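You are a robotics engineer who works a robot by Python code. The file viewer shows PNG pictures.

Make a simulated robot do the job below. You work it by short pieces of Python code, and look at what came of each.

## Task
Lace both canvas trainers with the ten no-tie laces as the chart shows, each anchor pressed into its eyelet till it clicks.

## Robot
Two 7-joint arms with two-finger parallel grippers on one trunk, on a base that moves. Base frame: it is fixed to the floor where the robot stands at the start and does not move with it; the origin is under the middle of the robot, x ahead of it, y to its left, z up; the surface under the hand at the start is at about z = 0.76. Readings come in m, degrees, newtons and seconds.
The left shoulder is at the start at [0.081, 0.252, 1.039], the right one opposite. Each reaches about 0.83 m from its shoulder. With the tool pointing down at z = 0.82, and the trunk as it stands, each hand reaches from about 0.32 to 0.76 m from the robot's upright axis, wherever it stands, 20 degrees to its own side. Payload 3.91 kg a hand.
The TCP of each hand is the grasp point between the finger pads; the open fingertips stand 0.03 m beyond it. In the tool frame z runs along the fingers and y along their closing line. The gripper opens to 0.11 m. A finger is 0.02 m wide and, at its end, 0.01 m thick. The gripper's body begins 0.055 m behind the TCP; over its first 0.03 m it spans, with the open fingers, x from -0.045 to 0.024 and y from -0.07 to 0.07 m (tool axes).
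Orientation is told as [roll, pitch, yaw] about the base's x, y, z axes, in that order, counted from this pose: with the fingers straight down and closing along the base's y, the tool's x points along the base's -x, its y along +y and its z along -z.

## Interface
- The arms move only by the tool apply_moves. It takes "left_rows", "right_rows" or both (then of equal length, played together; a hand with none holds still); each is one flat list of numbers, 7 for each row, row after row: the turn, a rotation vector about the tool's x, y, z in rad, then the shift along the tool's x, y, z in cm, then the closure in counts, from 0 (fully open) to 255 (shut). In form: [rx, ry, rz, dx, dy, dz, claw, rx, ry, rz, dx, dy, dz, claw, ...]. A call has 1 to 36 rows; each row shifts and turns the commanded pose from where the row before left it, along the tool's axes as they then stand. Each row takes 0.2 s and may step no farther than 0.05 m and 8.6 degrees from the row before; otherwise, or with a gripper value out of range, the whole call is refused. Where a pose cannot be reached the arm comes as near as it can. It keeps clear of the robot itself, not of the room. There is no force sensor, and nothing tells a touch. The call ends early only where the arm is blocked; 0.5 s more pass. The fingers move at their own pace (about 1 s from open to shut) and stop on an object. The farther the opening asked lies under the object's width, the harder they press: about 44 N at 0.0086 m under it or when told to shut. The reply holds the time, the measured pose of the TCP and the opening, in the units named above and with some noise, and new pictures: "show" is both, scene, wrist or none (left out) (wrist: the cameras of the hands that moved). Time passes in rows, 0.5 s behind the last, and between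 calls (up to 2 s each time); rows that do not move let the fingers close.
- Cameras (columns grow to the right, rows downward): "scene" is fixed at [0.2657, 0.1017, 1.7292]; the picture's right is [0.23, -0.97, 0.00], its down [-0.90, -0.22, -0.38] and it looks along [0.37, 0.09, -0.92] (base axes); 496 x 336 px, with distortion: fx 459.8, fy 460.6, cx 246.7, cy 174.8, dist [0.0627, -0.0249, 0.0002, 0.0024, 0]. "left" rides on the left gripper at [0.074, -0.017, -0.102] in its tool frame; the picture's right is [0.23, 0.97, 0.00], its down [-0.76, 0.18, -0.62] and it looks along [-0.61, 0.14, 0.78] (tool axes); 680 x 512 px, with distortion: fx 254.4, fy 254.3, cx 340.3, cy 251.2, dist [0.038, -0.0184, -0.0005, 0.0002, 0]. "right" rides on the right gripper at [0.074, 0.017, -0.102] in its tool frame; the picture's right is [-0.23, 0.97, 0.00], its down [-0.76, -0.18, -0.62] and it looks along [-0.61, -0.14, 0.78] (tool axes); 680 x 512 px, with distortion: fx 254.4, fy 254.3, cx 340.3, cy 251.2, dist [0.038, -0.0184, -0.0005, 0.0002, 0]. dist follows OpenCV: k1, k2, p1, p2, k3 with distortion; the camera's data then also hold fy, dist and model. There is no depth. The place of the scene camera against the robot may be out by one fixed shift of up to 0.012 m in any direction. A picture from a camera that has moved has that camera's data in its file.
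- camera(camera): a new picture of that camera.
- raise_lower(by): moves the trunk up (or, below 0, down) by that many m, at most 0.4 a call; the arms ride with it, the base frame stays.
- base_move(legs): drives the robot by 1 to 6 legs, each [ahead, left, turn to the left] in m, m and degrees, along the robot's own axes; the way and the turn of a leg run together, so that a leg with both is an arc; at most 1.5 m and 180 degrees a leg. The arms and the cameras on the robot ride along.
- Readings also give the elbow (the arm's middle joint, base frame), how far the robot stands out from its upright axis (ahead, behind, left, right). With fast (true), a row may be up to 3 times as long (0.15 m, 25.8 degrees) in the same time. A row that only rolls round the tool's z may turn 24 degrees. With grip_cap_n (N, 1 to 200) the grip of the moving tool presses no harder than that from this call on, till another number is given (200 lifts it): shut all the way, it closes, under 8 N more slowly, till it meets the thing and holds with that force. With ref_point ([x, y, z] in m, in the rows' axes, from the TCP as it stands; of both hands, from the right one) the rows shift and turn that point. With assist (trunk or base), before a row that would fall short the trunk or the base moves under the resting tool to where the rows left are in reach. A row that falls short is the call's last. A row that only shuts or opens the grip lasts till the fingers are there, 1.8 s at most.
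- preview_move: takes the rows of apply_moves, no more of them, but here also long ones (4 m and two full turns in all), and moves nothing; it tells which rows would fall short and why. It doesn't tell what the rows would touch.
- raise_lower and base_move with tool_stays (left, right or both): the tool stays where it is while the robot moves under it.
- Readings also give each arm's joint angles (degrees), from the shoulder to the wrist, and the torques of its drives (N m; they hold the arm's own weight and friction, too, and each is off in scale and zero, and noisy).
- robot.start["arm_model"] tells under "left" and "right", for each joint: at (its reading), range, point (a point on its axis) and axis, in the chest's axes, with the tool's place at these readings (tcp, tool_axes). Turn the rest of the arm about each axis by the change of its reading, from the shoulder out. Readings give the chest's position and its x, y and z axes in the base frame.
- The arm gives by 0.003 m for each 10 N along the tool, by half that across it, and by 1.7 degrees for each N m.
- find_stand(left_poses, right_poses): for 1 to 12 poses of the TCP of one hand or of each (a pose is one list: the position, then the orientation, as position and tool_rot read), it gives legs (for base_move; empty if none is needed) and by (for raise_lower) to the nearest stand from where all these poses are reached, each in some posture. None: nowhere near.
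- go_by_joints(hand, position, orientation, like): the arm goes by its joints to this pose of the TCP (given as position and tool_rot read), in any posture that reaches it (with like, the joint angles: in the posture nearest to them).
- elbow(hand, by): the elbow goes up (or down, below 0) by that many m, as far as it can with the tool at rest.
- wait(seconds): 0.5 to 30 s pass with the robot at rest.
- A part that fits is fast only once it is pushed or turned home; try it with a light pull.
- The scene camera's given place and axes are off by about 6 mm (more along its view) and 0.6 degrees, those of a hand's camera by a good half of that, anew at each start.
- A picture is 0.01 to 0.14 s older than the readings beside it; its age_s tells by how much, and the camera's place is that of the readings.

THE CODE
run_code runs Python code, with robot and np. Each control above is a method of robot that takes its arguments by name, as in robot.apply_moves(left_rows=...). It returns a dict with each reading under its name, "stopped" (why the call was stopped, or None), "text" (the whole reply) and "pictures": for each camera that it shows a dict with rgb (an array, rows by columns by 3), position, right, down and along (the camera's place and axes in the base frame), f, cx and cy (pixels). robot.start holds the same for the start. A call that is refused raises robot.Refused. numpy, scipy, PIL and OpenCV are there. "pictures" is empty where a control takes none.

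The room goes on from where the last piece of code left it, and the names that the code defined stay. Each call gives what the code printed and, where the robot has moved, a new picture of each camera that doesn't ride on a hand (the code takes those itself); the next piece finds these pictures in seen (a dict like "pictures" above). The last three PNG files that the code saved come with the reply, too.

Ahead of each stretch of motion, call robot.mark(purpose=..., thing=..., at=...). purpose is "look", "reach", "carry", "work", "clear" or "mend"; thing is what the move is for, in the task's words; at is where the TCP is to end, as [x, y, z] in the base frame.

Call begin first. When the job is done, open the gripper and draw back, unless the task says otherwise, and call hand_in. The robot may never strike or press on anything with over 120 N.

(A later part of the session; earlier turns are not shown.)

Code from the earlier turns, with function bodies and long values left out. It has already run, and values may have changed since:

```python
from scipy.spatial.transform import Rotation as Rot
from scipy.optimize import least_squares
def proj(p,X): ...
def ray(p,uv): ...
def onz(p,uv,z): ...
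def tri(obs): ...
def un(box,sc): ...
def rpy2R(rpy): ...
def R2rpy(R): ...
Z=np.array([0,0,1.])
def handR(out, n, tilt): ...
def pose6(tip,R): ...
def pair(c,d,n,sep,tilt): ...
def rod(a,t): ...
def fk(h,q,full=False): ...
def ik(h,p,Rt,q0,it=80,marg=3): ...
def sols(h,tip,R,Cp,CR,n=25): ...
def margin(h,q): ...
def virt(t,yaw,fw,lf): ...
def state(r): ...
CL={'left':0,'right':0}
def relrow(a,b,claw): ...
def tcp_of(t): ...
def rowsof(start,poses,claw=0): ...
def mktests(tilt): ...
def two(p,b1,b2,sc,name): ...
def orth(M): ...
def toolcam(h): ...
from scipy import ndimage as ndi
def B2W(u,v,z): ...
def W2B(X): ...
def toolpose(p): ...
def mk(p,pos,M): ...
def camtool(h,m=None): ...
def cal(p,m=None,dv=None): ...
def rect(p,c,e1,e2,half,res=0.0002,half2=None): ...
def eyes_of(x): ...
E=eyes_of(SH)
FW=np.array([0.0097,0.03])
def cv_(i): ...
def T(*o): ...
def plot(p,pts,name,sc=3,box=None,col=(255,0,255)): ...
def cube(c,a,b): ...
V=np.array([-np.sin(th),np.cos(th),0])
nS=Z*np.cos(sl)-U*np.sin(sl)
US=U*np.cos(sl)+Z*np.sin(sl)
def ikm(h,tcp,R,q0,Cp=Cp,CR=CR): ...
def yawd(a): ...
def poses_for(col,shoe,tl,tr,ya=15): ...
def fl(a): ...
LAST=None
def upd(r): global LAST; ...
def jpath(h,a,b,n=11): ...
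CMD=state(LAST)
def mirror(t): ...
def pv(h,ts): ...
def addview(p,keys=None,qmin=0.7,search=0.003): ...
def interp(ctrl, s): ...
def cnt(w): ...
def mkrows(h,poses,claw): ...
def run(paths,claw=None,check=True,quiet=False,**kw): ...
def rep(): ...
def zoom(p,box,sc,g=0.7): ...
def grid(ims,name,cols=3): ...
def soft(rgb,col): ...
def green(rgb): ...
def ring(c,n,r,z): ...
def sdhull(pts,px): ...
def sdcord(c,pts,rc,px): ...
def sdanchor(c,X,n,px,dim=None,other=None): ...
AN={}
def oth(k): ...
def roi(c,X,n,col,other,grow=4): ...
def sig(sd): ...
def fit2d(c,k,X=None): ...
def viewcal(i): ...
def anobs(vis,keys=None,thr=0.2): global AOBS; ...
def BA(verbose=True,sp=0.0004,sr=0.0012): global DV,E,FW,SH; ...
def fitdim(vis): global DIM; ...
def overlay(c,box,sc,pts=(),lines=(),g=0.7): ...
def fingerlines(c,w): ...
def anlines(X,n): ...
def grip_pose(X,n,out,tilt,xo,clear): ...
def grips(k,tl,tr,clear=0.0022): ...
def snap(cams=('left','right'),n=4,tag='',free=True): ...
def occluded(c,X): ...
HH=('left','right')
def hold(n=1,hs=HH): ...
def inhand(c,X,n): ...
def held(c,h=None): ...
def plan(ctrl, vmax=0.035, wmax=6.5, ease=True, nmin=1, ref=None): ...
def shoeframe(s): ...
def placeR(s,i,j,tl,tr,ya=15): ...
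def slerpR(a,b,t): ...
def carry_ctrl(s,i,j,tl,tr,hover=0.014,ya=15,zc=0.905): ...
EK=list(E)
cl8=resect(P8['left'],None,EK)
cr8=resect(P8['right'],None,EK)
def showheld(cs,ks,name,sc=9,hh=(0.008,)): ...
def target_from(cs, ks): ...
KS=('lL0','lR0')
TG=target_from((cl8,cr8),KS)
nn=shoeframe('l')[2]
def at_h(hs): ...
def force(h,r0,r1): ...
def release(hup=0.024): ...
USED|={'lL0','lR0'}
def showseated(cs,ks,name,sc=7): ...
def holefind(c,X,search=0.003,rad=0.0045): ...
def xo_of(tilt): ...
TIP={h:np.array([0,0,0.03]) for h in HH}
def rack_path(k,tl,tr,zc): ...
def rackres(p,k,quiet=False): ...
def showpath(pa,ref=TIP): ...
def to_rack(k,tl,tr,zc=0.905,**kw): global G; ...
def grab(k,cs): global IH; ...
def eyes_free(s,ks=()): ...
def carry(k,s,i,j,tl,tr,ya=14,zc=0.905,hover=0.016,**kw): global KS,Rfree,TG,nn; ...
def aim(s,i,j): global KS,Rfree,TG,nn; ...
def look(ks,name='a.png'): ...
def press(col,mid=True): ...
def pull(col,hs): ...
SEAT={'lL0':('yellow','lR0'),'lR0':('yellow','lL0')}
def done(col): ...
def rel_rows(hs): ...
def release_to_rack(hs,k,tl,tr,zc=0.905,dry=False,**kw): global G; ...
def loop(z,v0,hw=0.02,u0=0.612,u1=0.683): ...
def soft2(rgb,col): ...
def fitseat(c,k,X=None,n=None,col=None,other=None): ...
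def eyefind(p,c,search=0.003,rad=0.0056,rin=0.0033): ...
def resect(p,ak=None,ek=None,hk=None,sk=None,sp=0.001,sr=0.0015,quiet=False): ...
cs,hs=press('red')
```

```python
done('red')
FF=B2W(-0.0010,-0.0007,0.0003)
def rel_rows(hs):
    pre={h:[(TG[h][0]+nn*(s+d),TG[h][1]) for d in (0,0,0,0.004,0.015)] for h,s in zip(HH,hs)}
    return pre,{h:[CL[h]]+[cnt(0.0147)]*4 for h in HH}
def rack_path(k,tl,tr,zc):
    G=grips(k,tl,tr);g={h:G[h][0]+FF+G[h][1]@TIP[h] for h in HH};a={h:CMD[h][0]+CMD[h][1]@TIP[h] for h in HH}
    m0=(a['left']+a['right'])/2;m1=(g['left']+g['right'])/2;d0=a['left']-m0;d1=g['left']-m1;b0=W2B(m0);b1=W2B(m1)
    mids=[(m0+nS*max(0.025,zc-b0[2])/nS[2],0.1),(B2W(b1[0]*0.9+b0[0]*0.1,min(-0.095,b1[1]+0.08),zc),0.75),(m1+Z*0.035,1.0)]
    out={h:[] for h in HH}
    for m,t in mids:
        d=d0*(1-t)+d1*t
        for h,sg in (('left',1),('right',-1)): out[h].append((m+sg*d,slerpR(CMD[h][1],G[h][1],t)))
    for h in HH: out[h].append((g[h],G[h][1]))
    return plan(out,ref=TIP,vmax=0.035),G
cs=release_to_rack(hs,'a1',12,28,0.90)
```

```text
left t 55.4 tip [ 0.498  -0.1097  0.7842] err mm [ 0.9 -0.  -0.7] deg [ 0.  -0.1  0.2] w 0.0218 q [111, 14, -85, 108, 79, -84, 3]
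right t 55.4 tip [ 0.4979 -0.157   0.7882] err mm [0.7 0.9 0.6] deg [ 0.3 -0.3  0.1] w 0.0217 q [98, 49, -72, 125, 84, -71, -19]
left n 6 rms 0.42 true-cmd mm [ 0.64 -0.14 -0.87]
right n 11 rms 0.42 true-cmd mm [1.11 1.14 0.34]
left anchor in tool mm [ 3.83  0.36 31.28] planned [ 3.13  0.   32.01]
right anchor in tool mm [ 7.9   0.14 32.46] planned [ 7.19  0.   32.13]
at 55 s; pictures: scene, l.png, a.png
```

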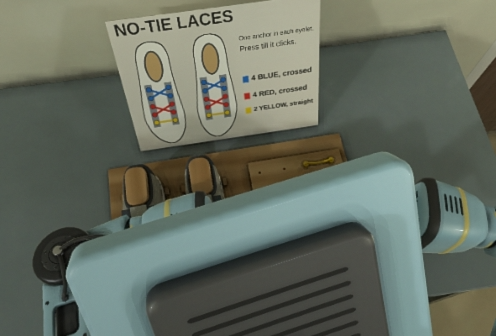

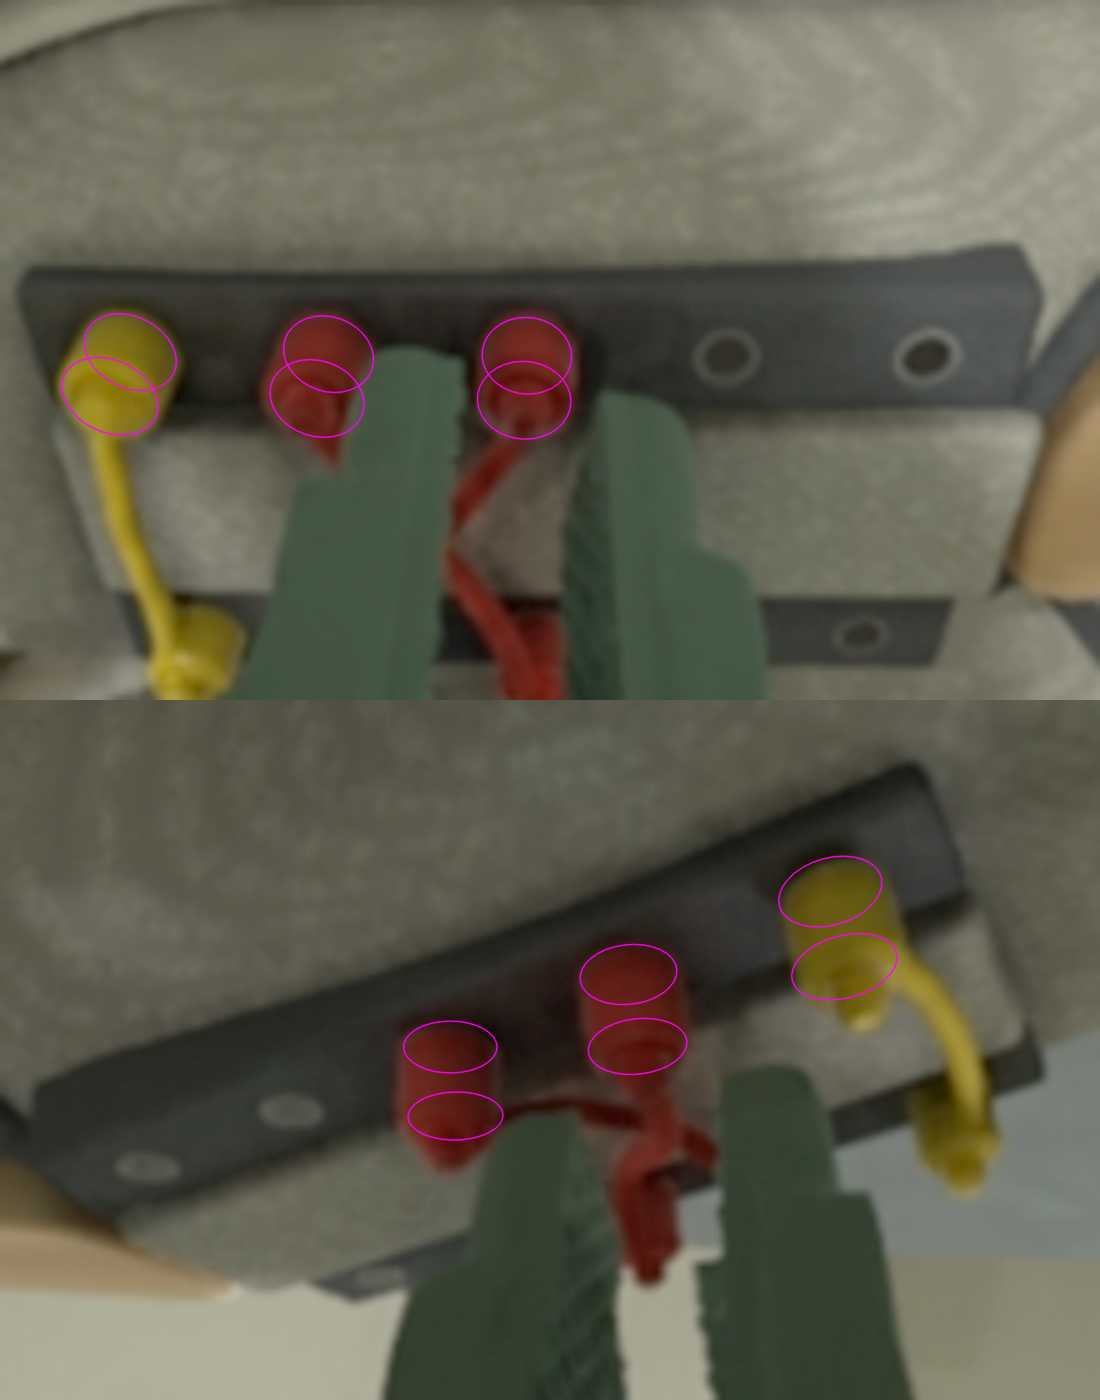

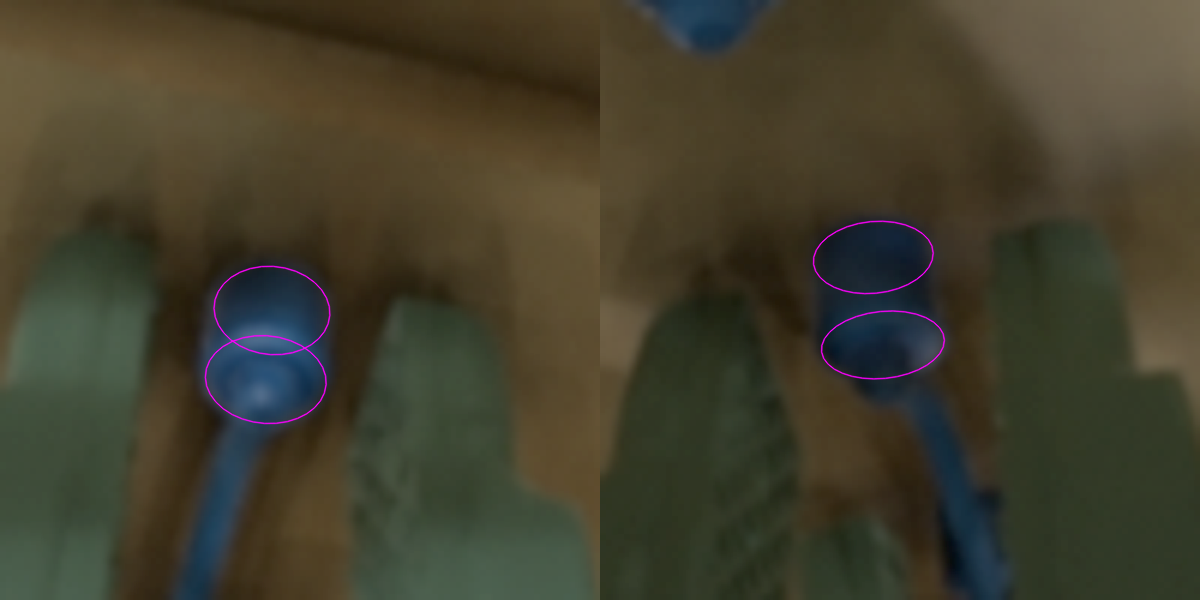

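```python
cg=grab('a1',cs)
cs=carry('a1','l',3,4,12,28,zc=0.91)
```

```text
left t 56.1 tip [ 0.4983 -0.1108  0.7856] err mm [ 0.7 -1.7  0.3] deg [ 0.  -0.1  0.1] w 0.0108 q [111, 14, -84, 108, 79, -84, 3]
right t 56.1 tip [ 0.4979 -0.157   0.7882] err mm [0.8 1.2 1. ] deg [ 0.2 -0.3  0.1] w 0.0108 q [98, 49, -72, 125, 84, -72, -19]
left n 7 rms 0.36 true-cmd mm [ 0.57 -0.63 -0.01]
right n 12 rms 0.44 true-cmd mm [1.18 1.51 0.76]
left in hand [ 3.99 -0.03 32.53]
right in hand [ 7.93  0.08 32.42]
left t 59.8 tip [0.557  0.17   0.8837] err mm [-0.1 -1.2  0.2] deg [ 0.   0.  -0.3] w 0.0108 q [114, 64, -69, 131, 80, -83, -11]
right t 59.8 tip [0.5772 0.1295 0.8932] err mm [-1.  -0.9  0.2] deg [ 0.2 -0.  -0. ] w 0.0108 q [120, -2, -77, 85, 77, -74, -22]
left n 4 rms 0.35 true-cmd mm [-0.98  0.29  0.07]
right n 5 rms 0.4 true-cmd mm [-0.97  0.84  0.42]
[('lL0s', [-0.4, -0.4]), ('lL1s', [0.4, -0.4]), ('lL2s', [-0.0, 0.5]), ('lL4', [-0.0, 0.0])]
[('lR0s', [-1.0, -0.2]), ('lR2s', [0.1, -0.3]), ('lR1s', [0.6, -0.1]), ('lR3', [0.1, -0.1]), ('lR4', [-0.0, 0.2])]
left base-eyelet mm (along,across,up) [-0.9   0.29 16.37] axis off 0.02
right base-eyelet mm (along,across,up) [-0.79  0.85 16.69] axis off 0.15
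at 60 s; pictures: scene, b.png, l.png
```

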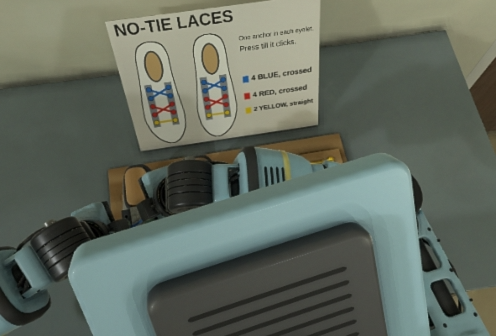

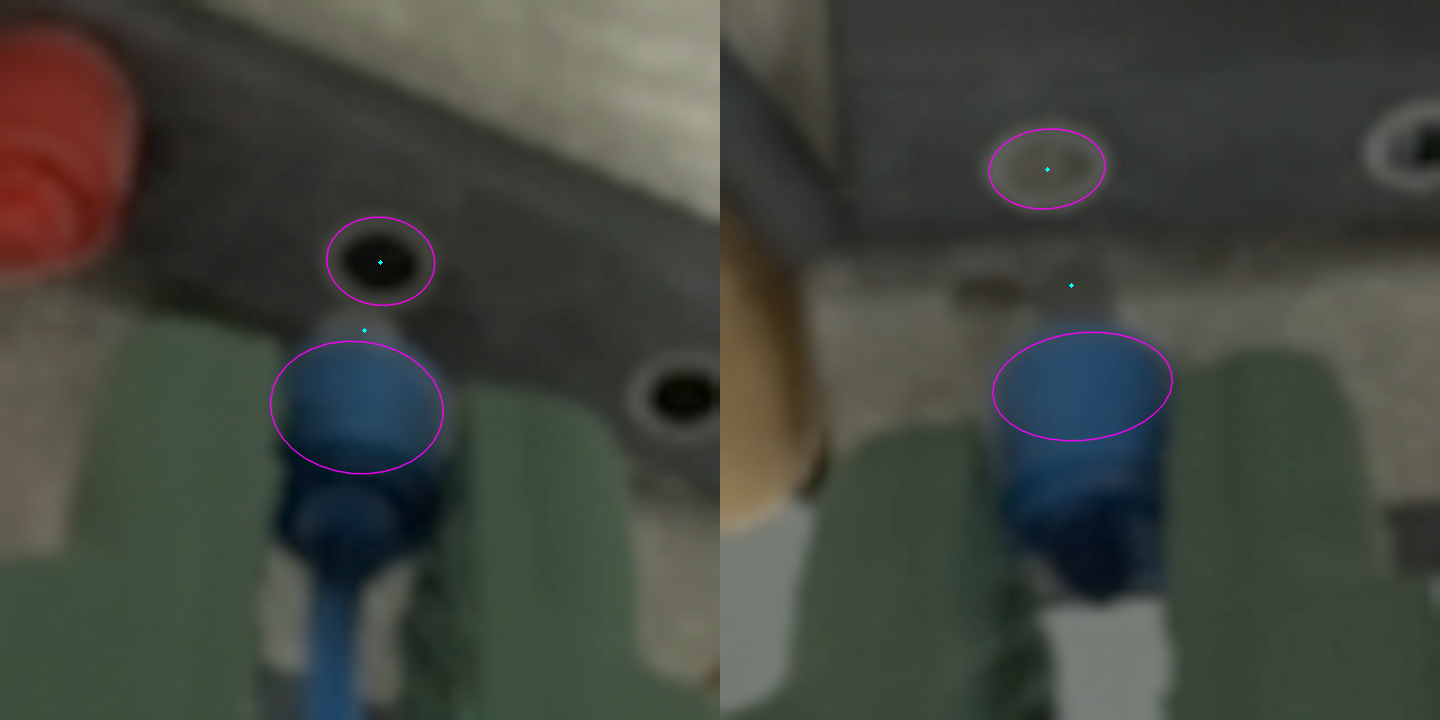

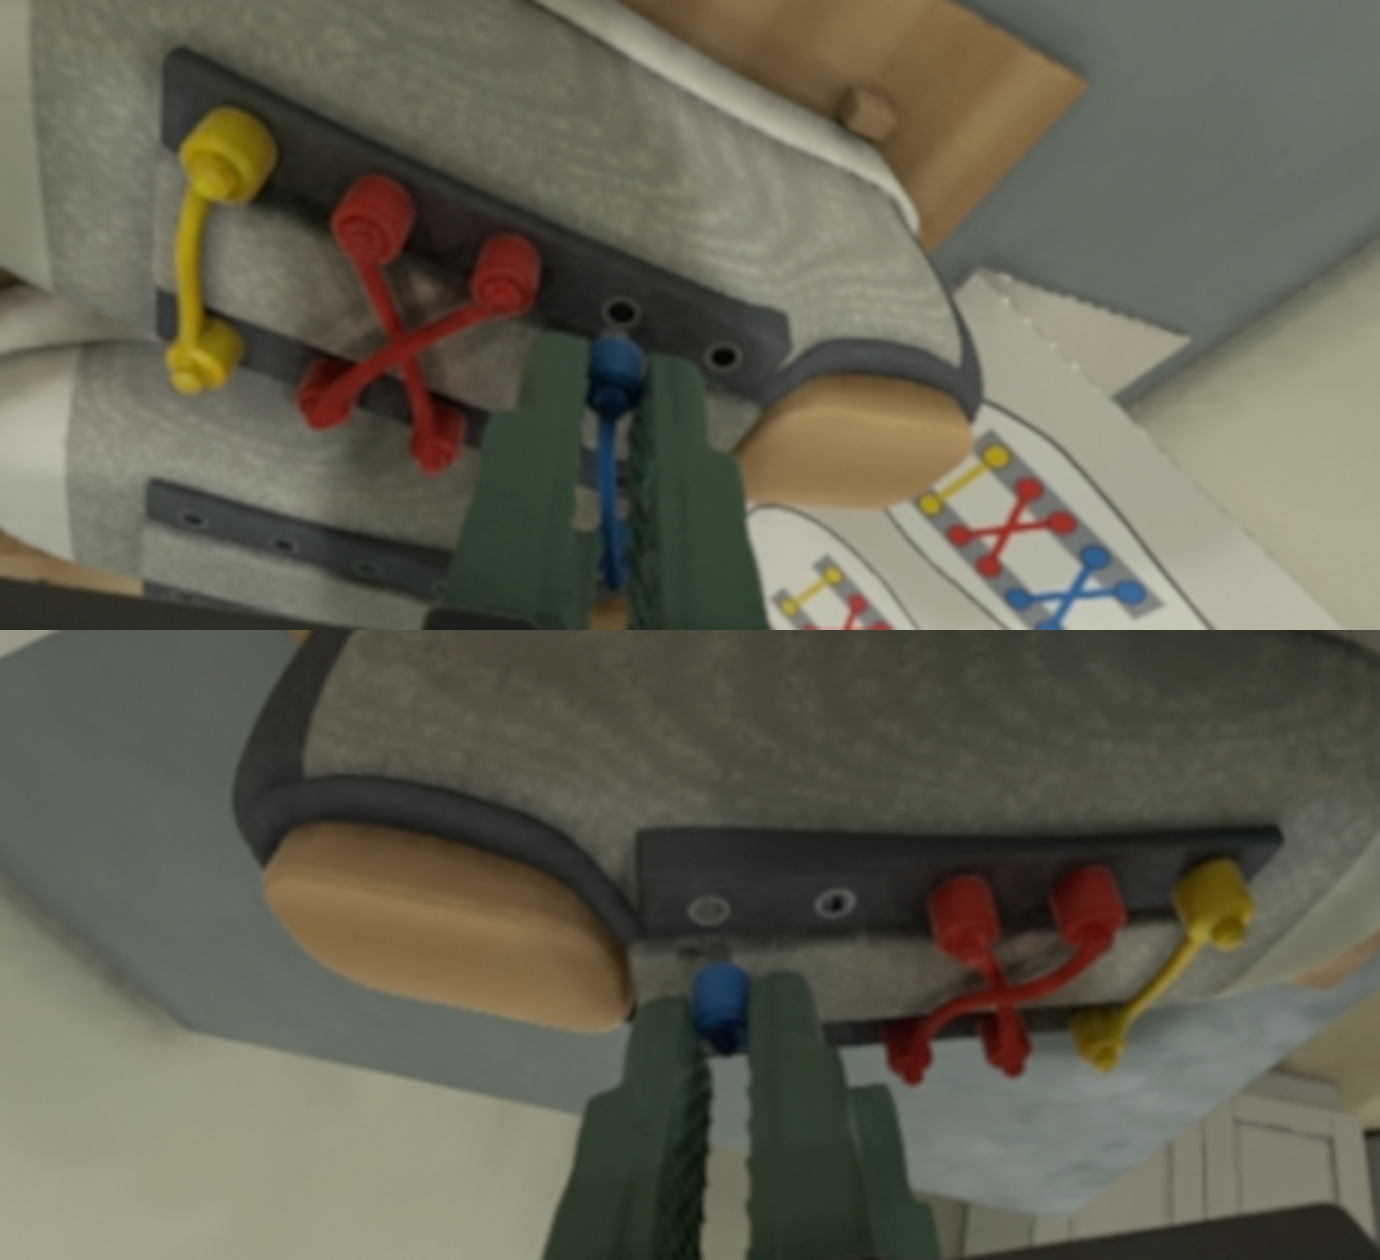

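```python
def tipn(): 
    S=state(LAST);return np.array([(S[h][0]+0.03*S[h][1][:,2])@nn for h in HH])
def seat(col,mid=False):
    a=tipn();cs,hs=press(col,mid);b=tipn();print('travel from hover mm',np.round((a-b)*1e3,2))
    if max(hs)<0.0012:
        cs2,hs2=pull(col,hs);print('rise under pull mm',np.round((tipn()-b)*1e3,2))
    return hs
hs=seat('blue')
```

```text
left t 61.6 tip [0.5621 0.1717 0.8682] err mm [-3.4  0.7  7. ] deg [-0.  -0.3 -0.1] w 0.0102 q [112, 64, -70, 130, 77, -81, -12]
right t 61.6 tip [0.584  0.1301 0.8778] err mm [-2.6  0.3  7.3] deg [ 0.6 -0.4  0.2] w 0.0104 q [118, -2, -78, 84, 75, -72, -24]
left n 4 rms 0.38 true-cmd mm [-3.02  0.45  7.16]
right n 4 rms 0.51 true-cmd mm [-3.41  1.27  6.73]
left base-eyelet mm (along,across,up) [ 0.3   0.17 -0.14] axis off 0.31
right base-eyelet mm (along,across,up) [-0.3   0.51 -0.78] axis off 0.62
force [[0.3, -2.2, -12.9], [-2.6, -0.1, -11.4]]
travel from hover mm [16.37 16.85]
left t 62.7 tip [0.562  0.1715 0.8683] err mm [-0.5  0.5 -1.1] deg [ 0.1  0.3 -0.2] w 0.0102 q [113, 64, -72, 130, 78, -81, -11]
right t 62.7 tip [0.5838 0.1303 0.8775] err mm [ 0.   0.9 -0.6] deg [-0.1  0.1 -0. ] w 0.0104 q [118, -2, -78, 84, 76, -73, -24]
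left n 4 rms 0.44 true-cmd mm [-0.31  0.34 -1.17]
right n 4 rms 0.49 true-cmd mm [-0.7   1.52 -1.31]
left base-eyelet mm (along,across,up) [ 0.23  0.05 -0.02] axis off 0.22
right base-eyelet mm (along,across,up) [-0.3   0.66 -1.  ] axis off 0.28
force [[1.3, -1.2, 4.3], [0.8, -0.7, 3.8]]
rise under pull mm [ 0.22 -0.23]
at 63 s; pictures: scene, a.png, b.png
```

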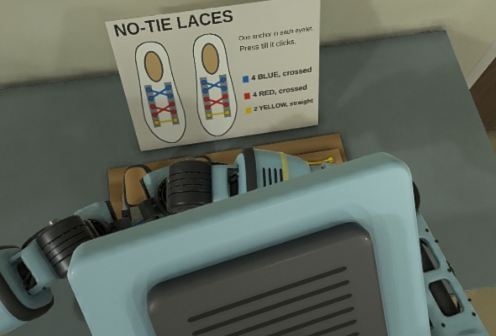

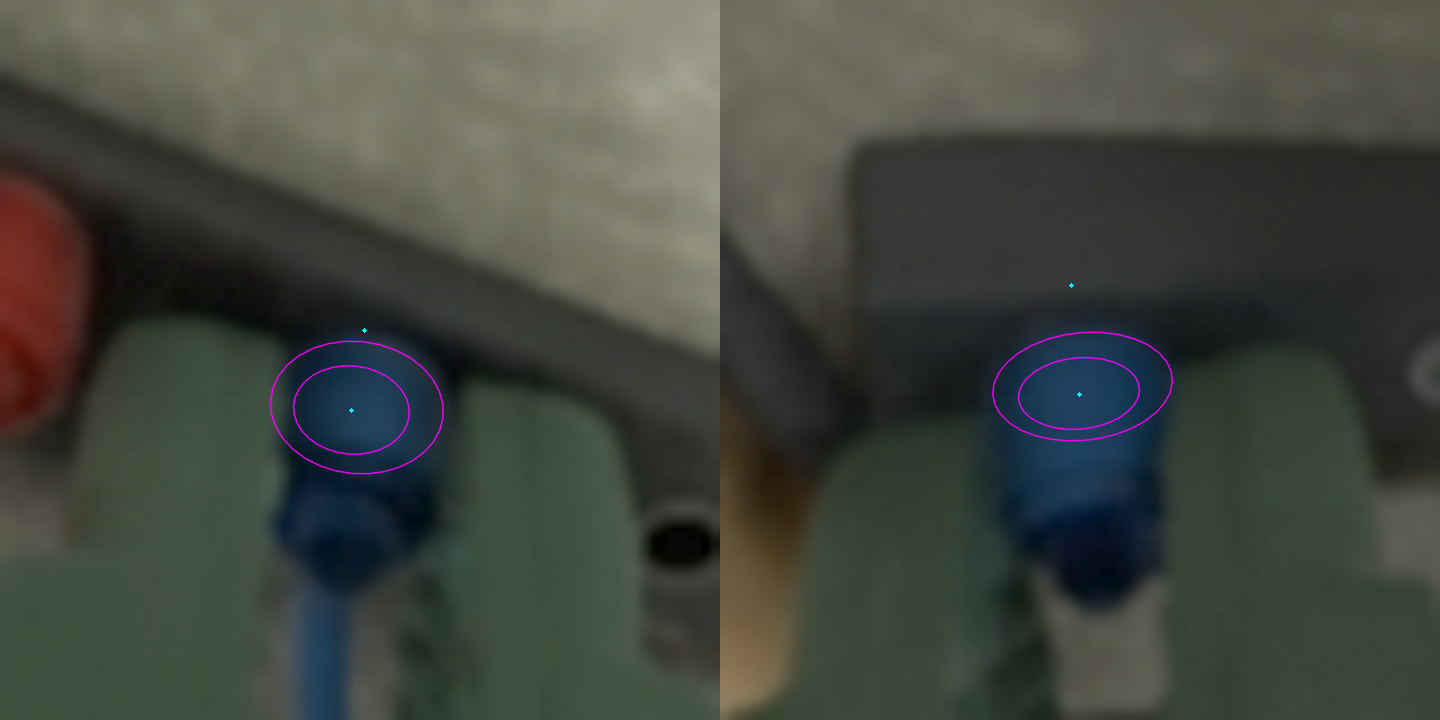

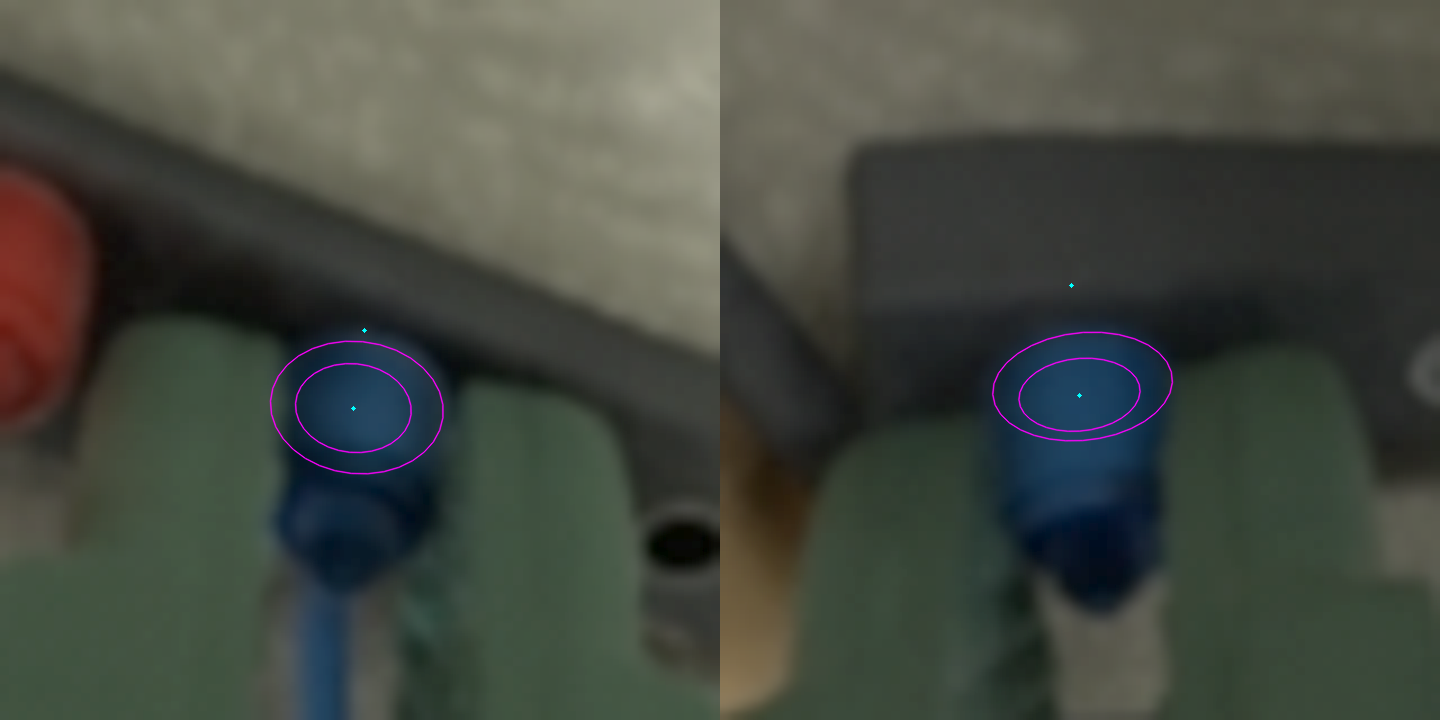

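```python
done('blue')
cs=release_to_rack(hs,'a3',6,33,0.92)
```

```text
left t 67.4 tip [ 0.6138 -0.1082  0.7828] err mm [ 1.   0.2 -1.1] deg [-0.  -0.   0.1] w 0.0226 q [114, 6, -83, 79, 82, -88, -17]
right t 67.4 tip [ 0.613  -0.1567  0.7874] err mm [ 0.   0.8 -1. ] deg [ 0.1 -0.1 -0.1] w 0.0224 q [99, 40, -68, 99, 93, -72, -38]
left n 7 rms 0.24 true-cmd mm [ 0.31  0.86 -0.25]
right n 9 rms 0.3 true-cmd mm [ 0.58  1.32 -0.59]
left anchor in tool mm [ 1.64  0.7  31.49] planned [ 1.79 -0.   31.43]
right anchor in tool mm [ 8.03 -0.43 31.63] planned [ 7.67 -0.   32.23]
at 67 s; pictures: scene, l.png, a.png
```

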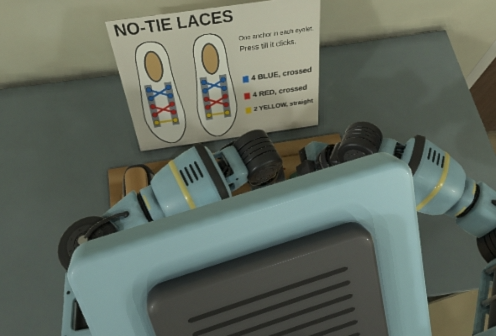

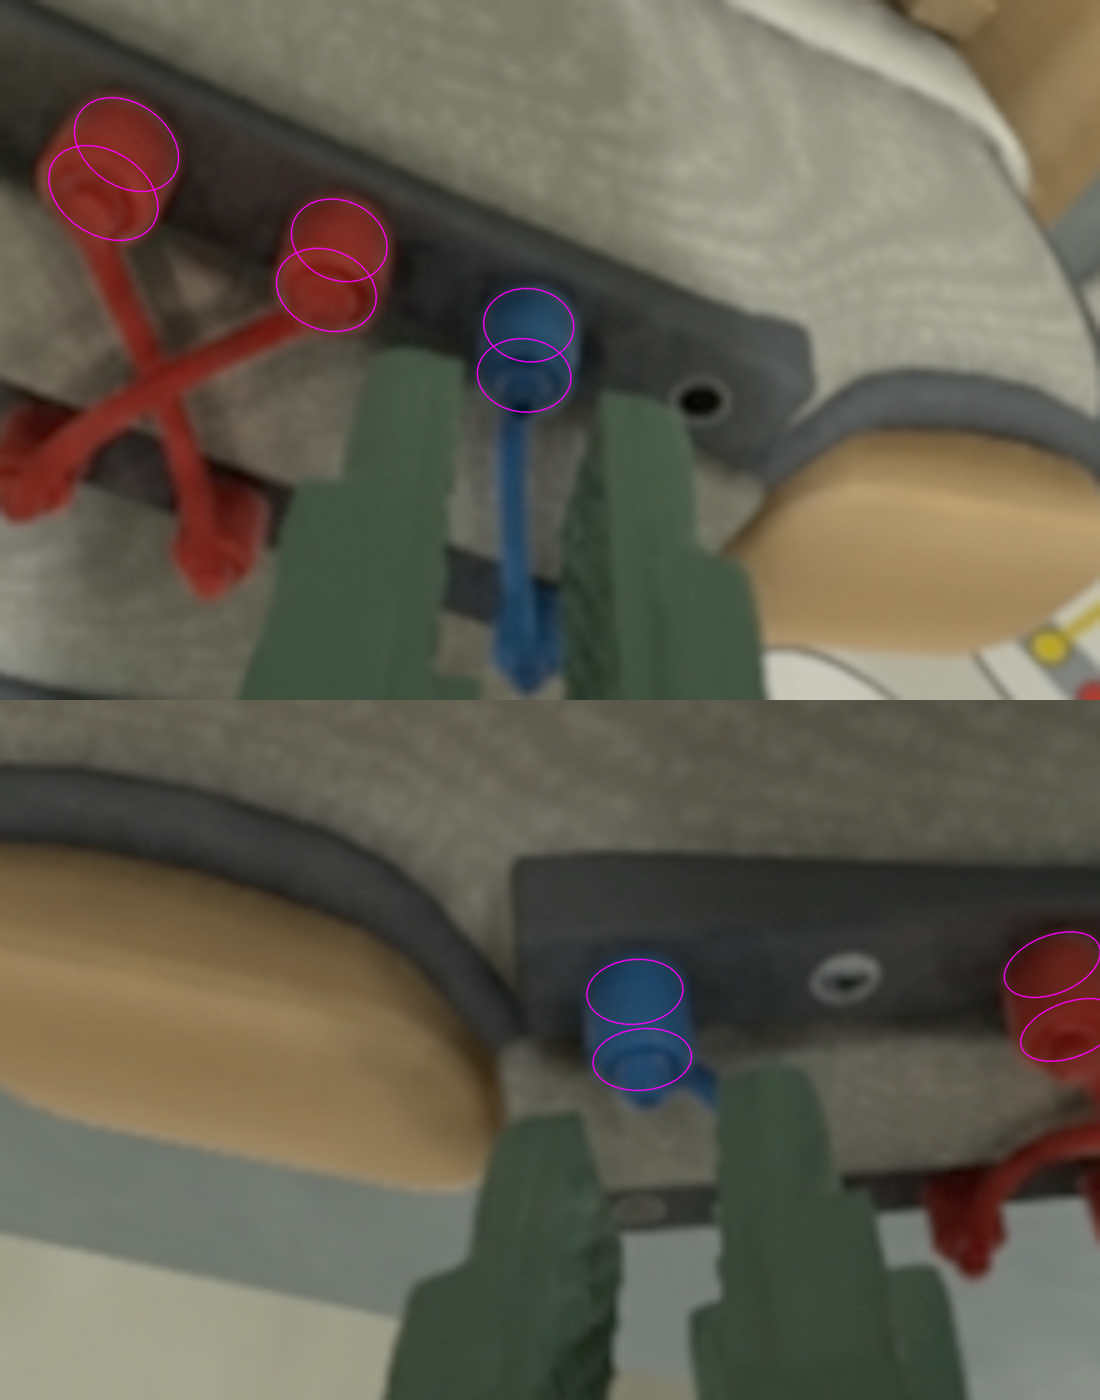

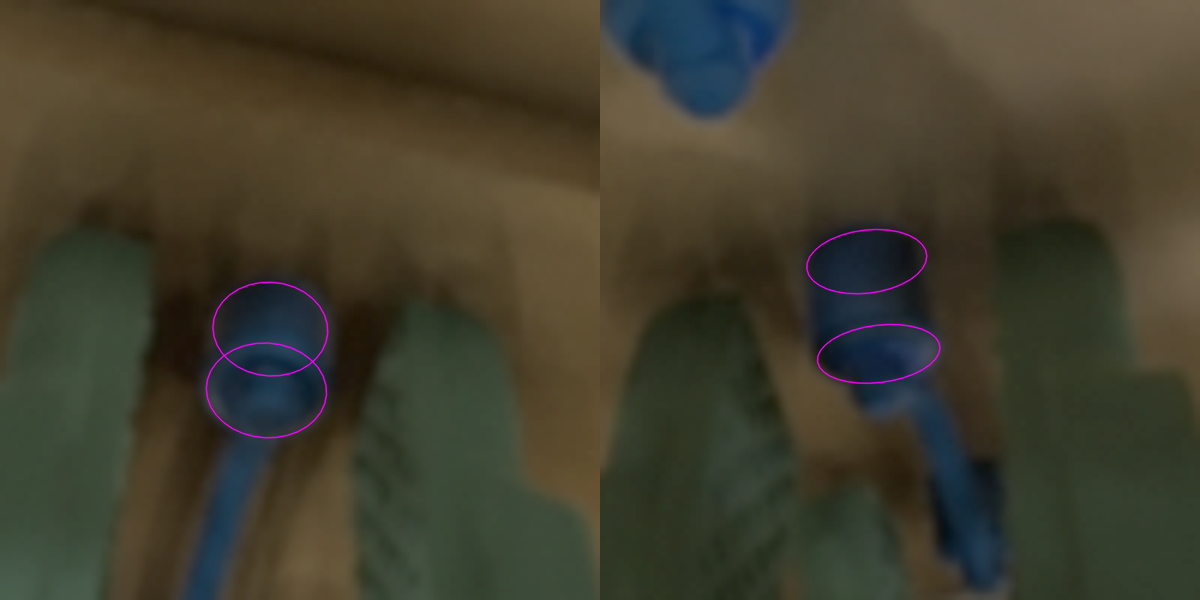

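```python
cg=grab('a3',cs)
cs=carry('a3','l',4,3,6,33,zc=0.925)
```

```text
left t 68.5 tip [ 0.6149 -0.1085  0.7827] err mm [ 1.3 -0.  -1.2] deg [-0.  -0.   0.1] w 0.0109 q [114, 6, -83, 79, 82, -88, -18]
right t 68.5 tip [ 0.6125 -0.1579  0.7892] err mm [-0.9  0.1  0.6] deg [ 0.1 -0.2 -0.1] w 0.011 q [99, 41, -68, 99, 93, -72, -38]
left n 8 rms 0.26 true-cmd mm [ 0.6   0.78 -0.38]
right n 9 rms 0.34 true-cmd mm [0.16 0.66 0.1 ]
left in hand [ 1.81 -0.4  31.3 ]
right in hand [ 7.61 -0.4  32.97]
left t 72.1 tip [0.5805 0.1727 0.8891] err mm [ 0.2 -0.2 -0.1] deg [ 0.   0.4 -0. ] w 0.0109 q [118, 57, -72, 122, 82, -91, -40]
right t 72.1 tip [0.557  0.1298 0.8856] err mm [ 0.8  0.6 -1. ] deg [0.1 0.2 0.1] w 0.011 q [116, 1, -80, 102, 55, -72, 19]
left n 4 rms 0.27 true-cmd mm [ 0.06 -0.26 -0.14]
right n 5 rms 0.75 true-cmd mm [-0.73  1.44 -0.55]
[('lL0s', [-0.4, 0.1]), ('lL1s', [0.2, -0.3]), ('lL2s', [0.3, -0.2]), ('lL3s', [-0.1, 0.5])]
[('lR0s', [-1.1, 0.2]), ('lR2s', [1.2, -0.7]), ('lR1s', [1.1, -0.2]), ('lR4s', [-0.1, 1.1]), ('lR3', [-0.0, 0.0])]
left base-eyelet mm (along,across,up) [ 0.01 -0.26 15.85] axis off 0.18
right base-eyelet mm (along,across,up) [-0.87  1.45 15.7 ] axis off 0.16
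at 72 s; pictures: scene, b.png, l.png
```

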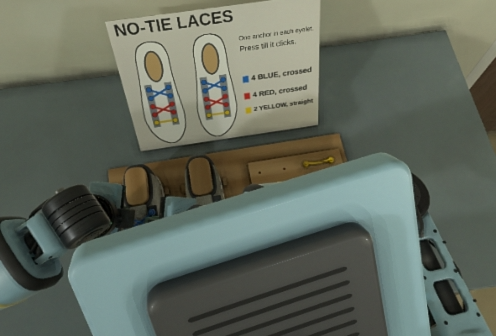

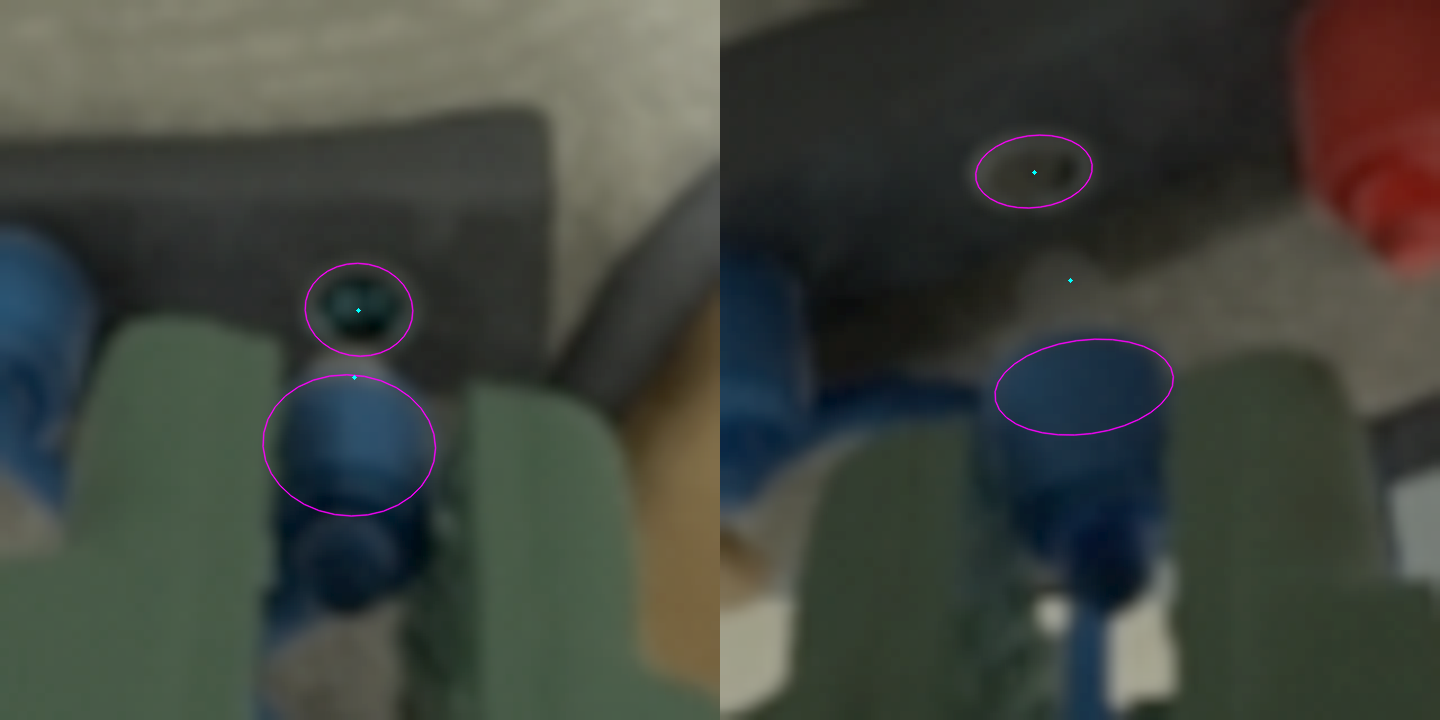

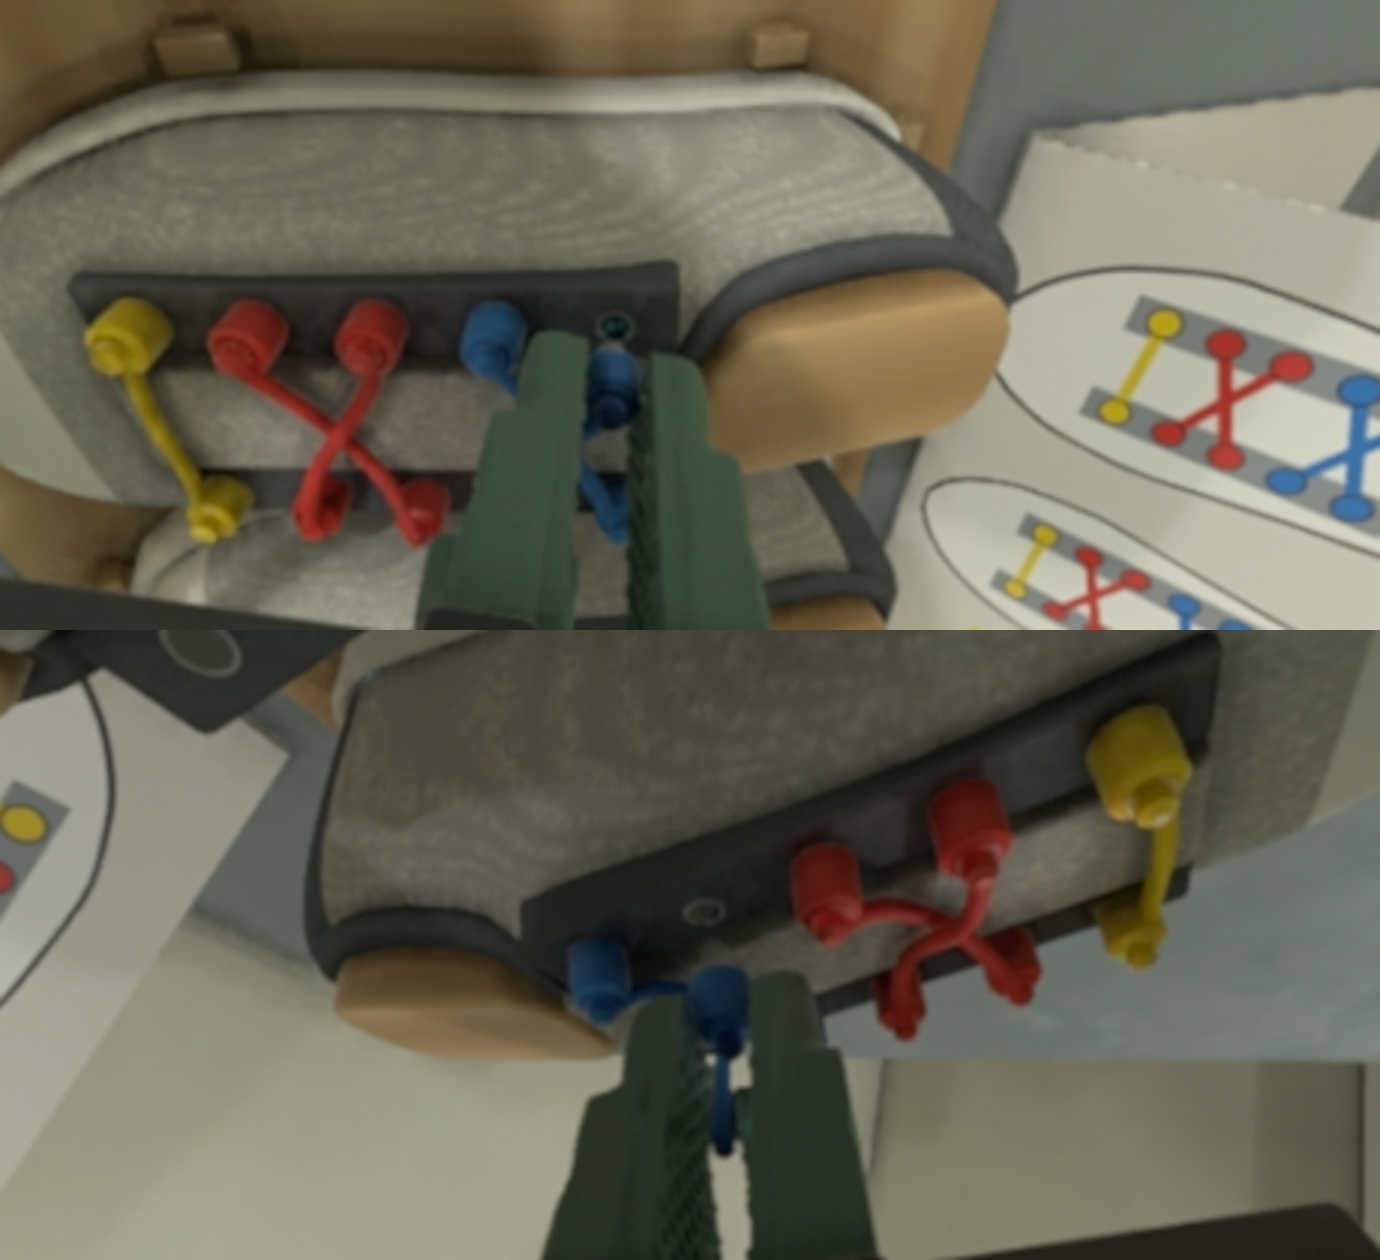

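```python
TG['right']=(TG['right'][0]+0.0004*V-0.0004*US,TG['right'][1]);TG['left']=(TG['left'][0]+0.0003*US,TG['left'][1])
hs=seat('blue',mid=True)
```

```text
left n 4 rms 0.44 true-cmd mm [-1.27 -0.17  3.56]
right n 4 rms 0.86 true-cmd mm [-2.07  1.54  3.84]
left base-eyelet mm (along,across,up) [0.22 0.09 2.93] axis off 0.36
right base-eyelet mm (along,across,up) [-0.27  0.58  3.56] axis off 0.38
force [[-1.5, -1.8, -6.1], [-0.3, 0.5, -7.8]]
left t 75.5 tip [0.5857 0.1729 0.8739] err mm [-2.6 -0.4  6.7] deg [ 0.1 -0.6 -0. ] w 0.0109 q [116, 57, -73, 122, 79, -89, -40]
right t 75.5 tip [0.5612 0.1292 0.8706] err mm [-2.9  0.8  5.6] deg [ 0.6 -0.3  0.2] w 0.011 q [114, 2, -81, 102, 53, -70, 18]
left n 4 rms 0.29 true-cmd mm [-2.31 -0.35  6.63]
right n 2 rms 0.21 true-cmd mm [-3.18  1.9   5.95]
left base-eyelet mm (along,across,up) [ 0.21 -0.08 -0.32] axis off 0.58
right base-eyelet mm (along,across,up) [-0.64  0.95 -0.6 ] axis off 0.54
force [[0.5, -0.7, -13.3], [-0.9, 1.1, -10.8]]
travel from hover mm [16.03 15.58]
left t 76.3 tip [0.5857 0.1728 0.8741] err mm [ 0.3 -0.5 -1.3] deg [ 0.1 -0.2  0.1] w 0.0109 q [117, 57, -74, 122, 80, -88, -40]
right t 76.3 tip [0.5613 0.1293 0.8706] err mm [-0.1  1.1 -2.1] deg [0.1 0.2 0.2] w 0.011 q [115, 2, -82, 101, 54, -70, 19]
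left n 4 rms 0.34 true-cmd mm [ 0.47 -0.2  -1.46]
right n 3 rms 0.46 true-cmd mm [ 0.04  2.96 -2.5 ]
left base-eyelet mm (along,across,up) [ 0.3   0.05 -0.2 ] axis off 0.18
right base-eyelet mm (along,across,up) [-0.28  1.92 -1.2 ] axis off 0.25
force [[-2.5, 0.9, 6.2], [1.8, 0.1, -0.6]]
rise under pull mm [0.23 0.01]
at 76 s; pictures: scene, a.png, b.png
```

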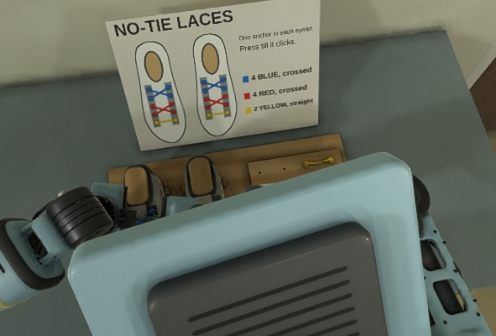

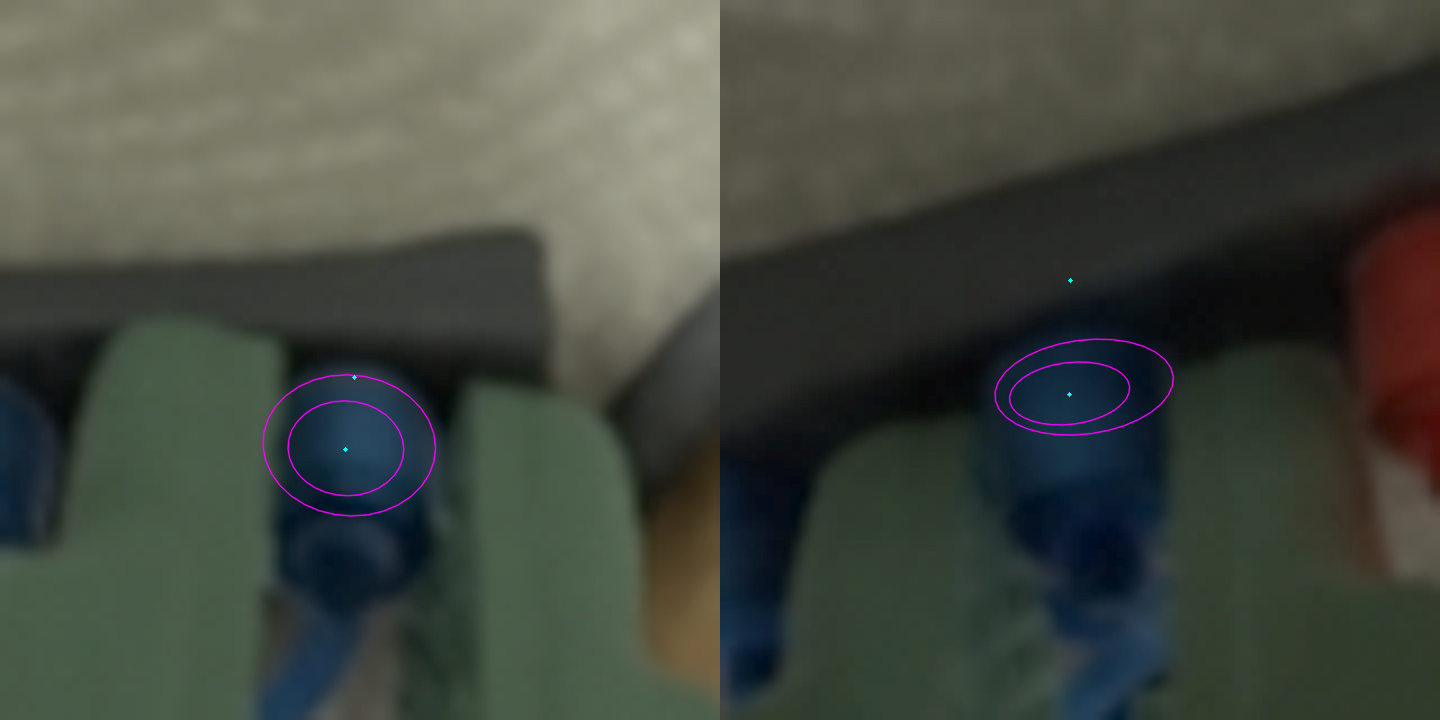

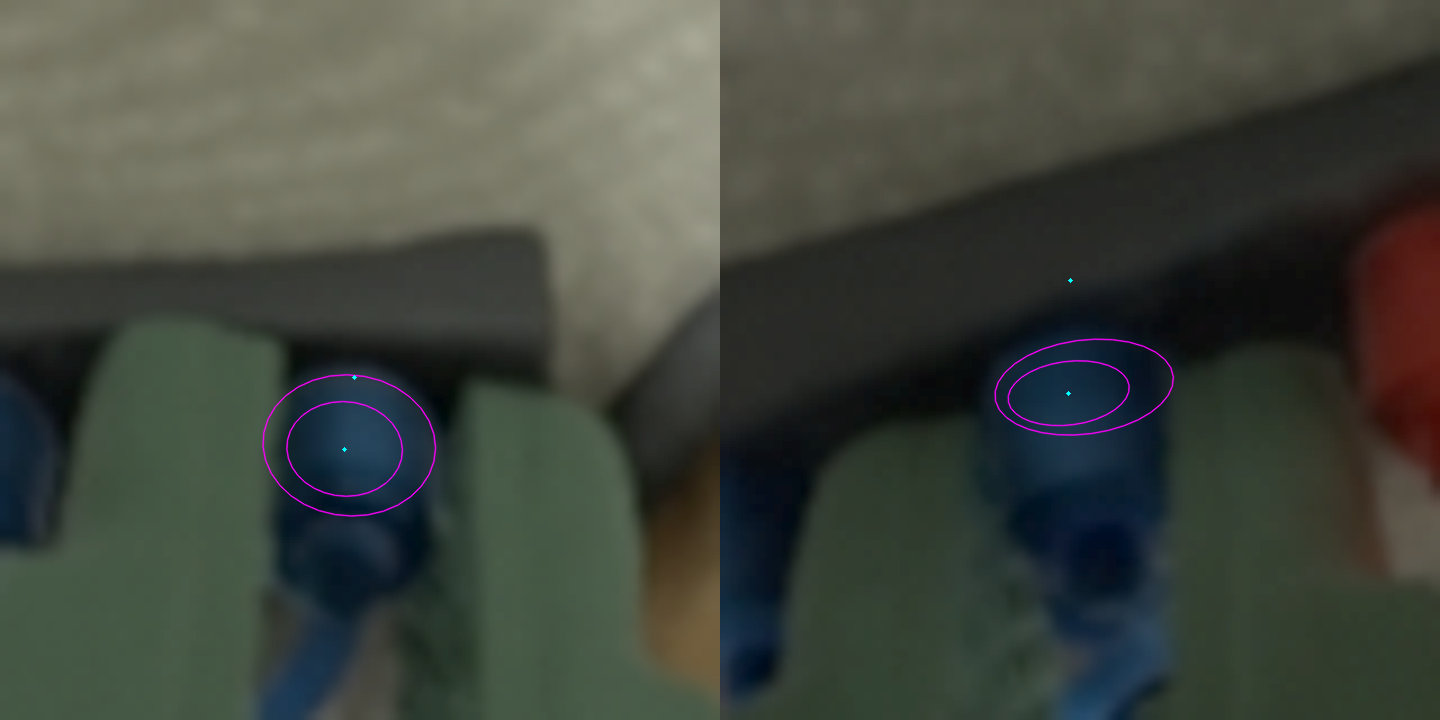

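```python
done('blue')
release_to_rack(hs,'b4',26,16,0.925,dry=True)
```

```text
[0.578 0.166 0.903] [0.555 0.121 0.9  ]
[0.582 0.137 0.916] [0.562 0.091 0.914]
[0.59  0.105 0.922] [0.572 0.06  0.919]
[0.599 0.073 0.925] [0.582 0.028 0.922]
[0.608 0.042 0.926] [ 0.594 -0.005  0.924]
[0.618 0.01  0.926] [ 0.605 -0.037  0.924]
[ 0.628 -0.022  0.925] [ 0.616 -0.069  0.923]
[ 0.637 -0.054  0.923] [ 0.627 -0.101  0.921]
[ 0.646 -0.086  0.918] [ 0.638 -0.133  0.916]
[ 0.655 -0.117  0.91 ] [ 0.648 -0.164  0.908]
[ 0.662 -0.148  0.898] [ 0.657 -0.195  0.896]
[ 0.667 -0.174  0.877] [ 0.664 -0.221  0.876]
[ 0.669 -0.194  0.85 ] [ 0.667 -0.241  0.848]
[ 0.67  -0.209  0.82 ] [ 0.67  -0.257  0.818]
[ 0.671 -0.215  0.798] [ 0.671 -0.263  0.797]
[ 0.671 -0.216  0.787] [ 0.671 -0.264  0.786]
every row is in reach
at 76 s; pictures: scene
```

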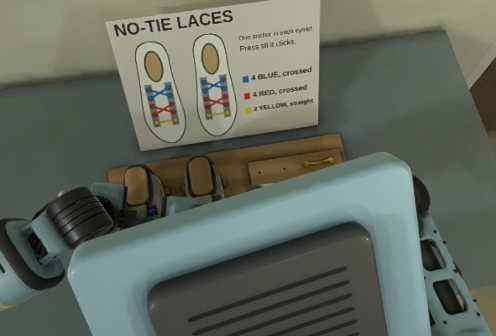

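```python
cs=release_to_rack(hs,'b4',26,16,0.925)
```

```text
left t 81.7 tip [ 0.6712 -0.2176  0.7871] err mm [ 0.5 -1.2 -0.2] deg [-0.1  0.1  0.2] w 0.0216 q [111, -7, -77, 52, 85, -72, -34]
right t 81.7 tip [ 0.6702 -0.2629  0.7845] err mm [-0.7  1.5 -1. ] deg [-0.1  0.1  0. ] w 0.022 q [109, 40, -74, 85, 90, -84, -48]
left n 8 rms 0.48 true-cmd mm [ 0.85  0.52 -0.58]
right n 10 rms 0.33 true-cmd mm [-0.57  2.24 -0.82]
left anchor in tool mm [ 6.73  0.15 31.91] planned [ 6.71 -0.   32.22]
right anchor in tool mm [ 5.5  -1.56 31.31] planned [ 4.16 -0.   32.23]
at 82 s; pictures: scene, l.png, a.png
```

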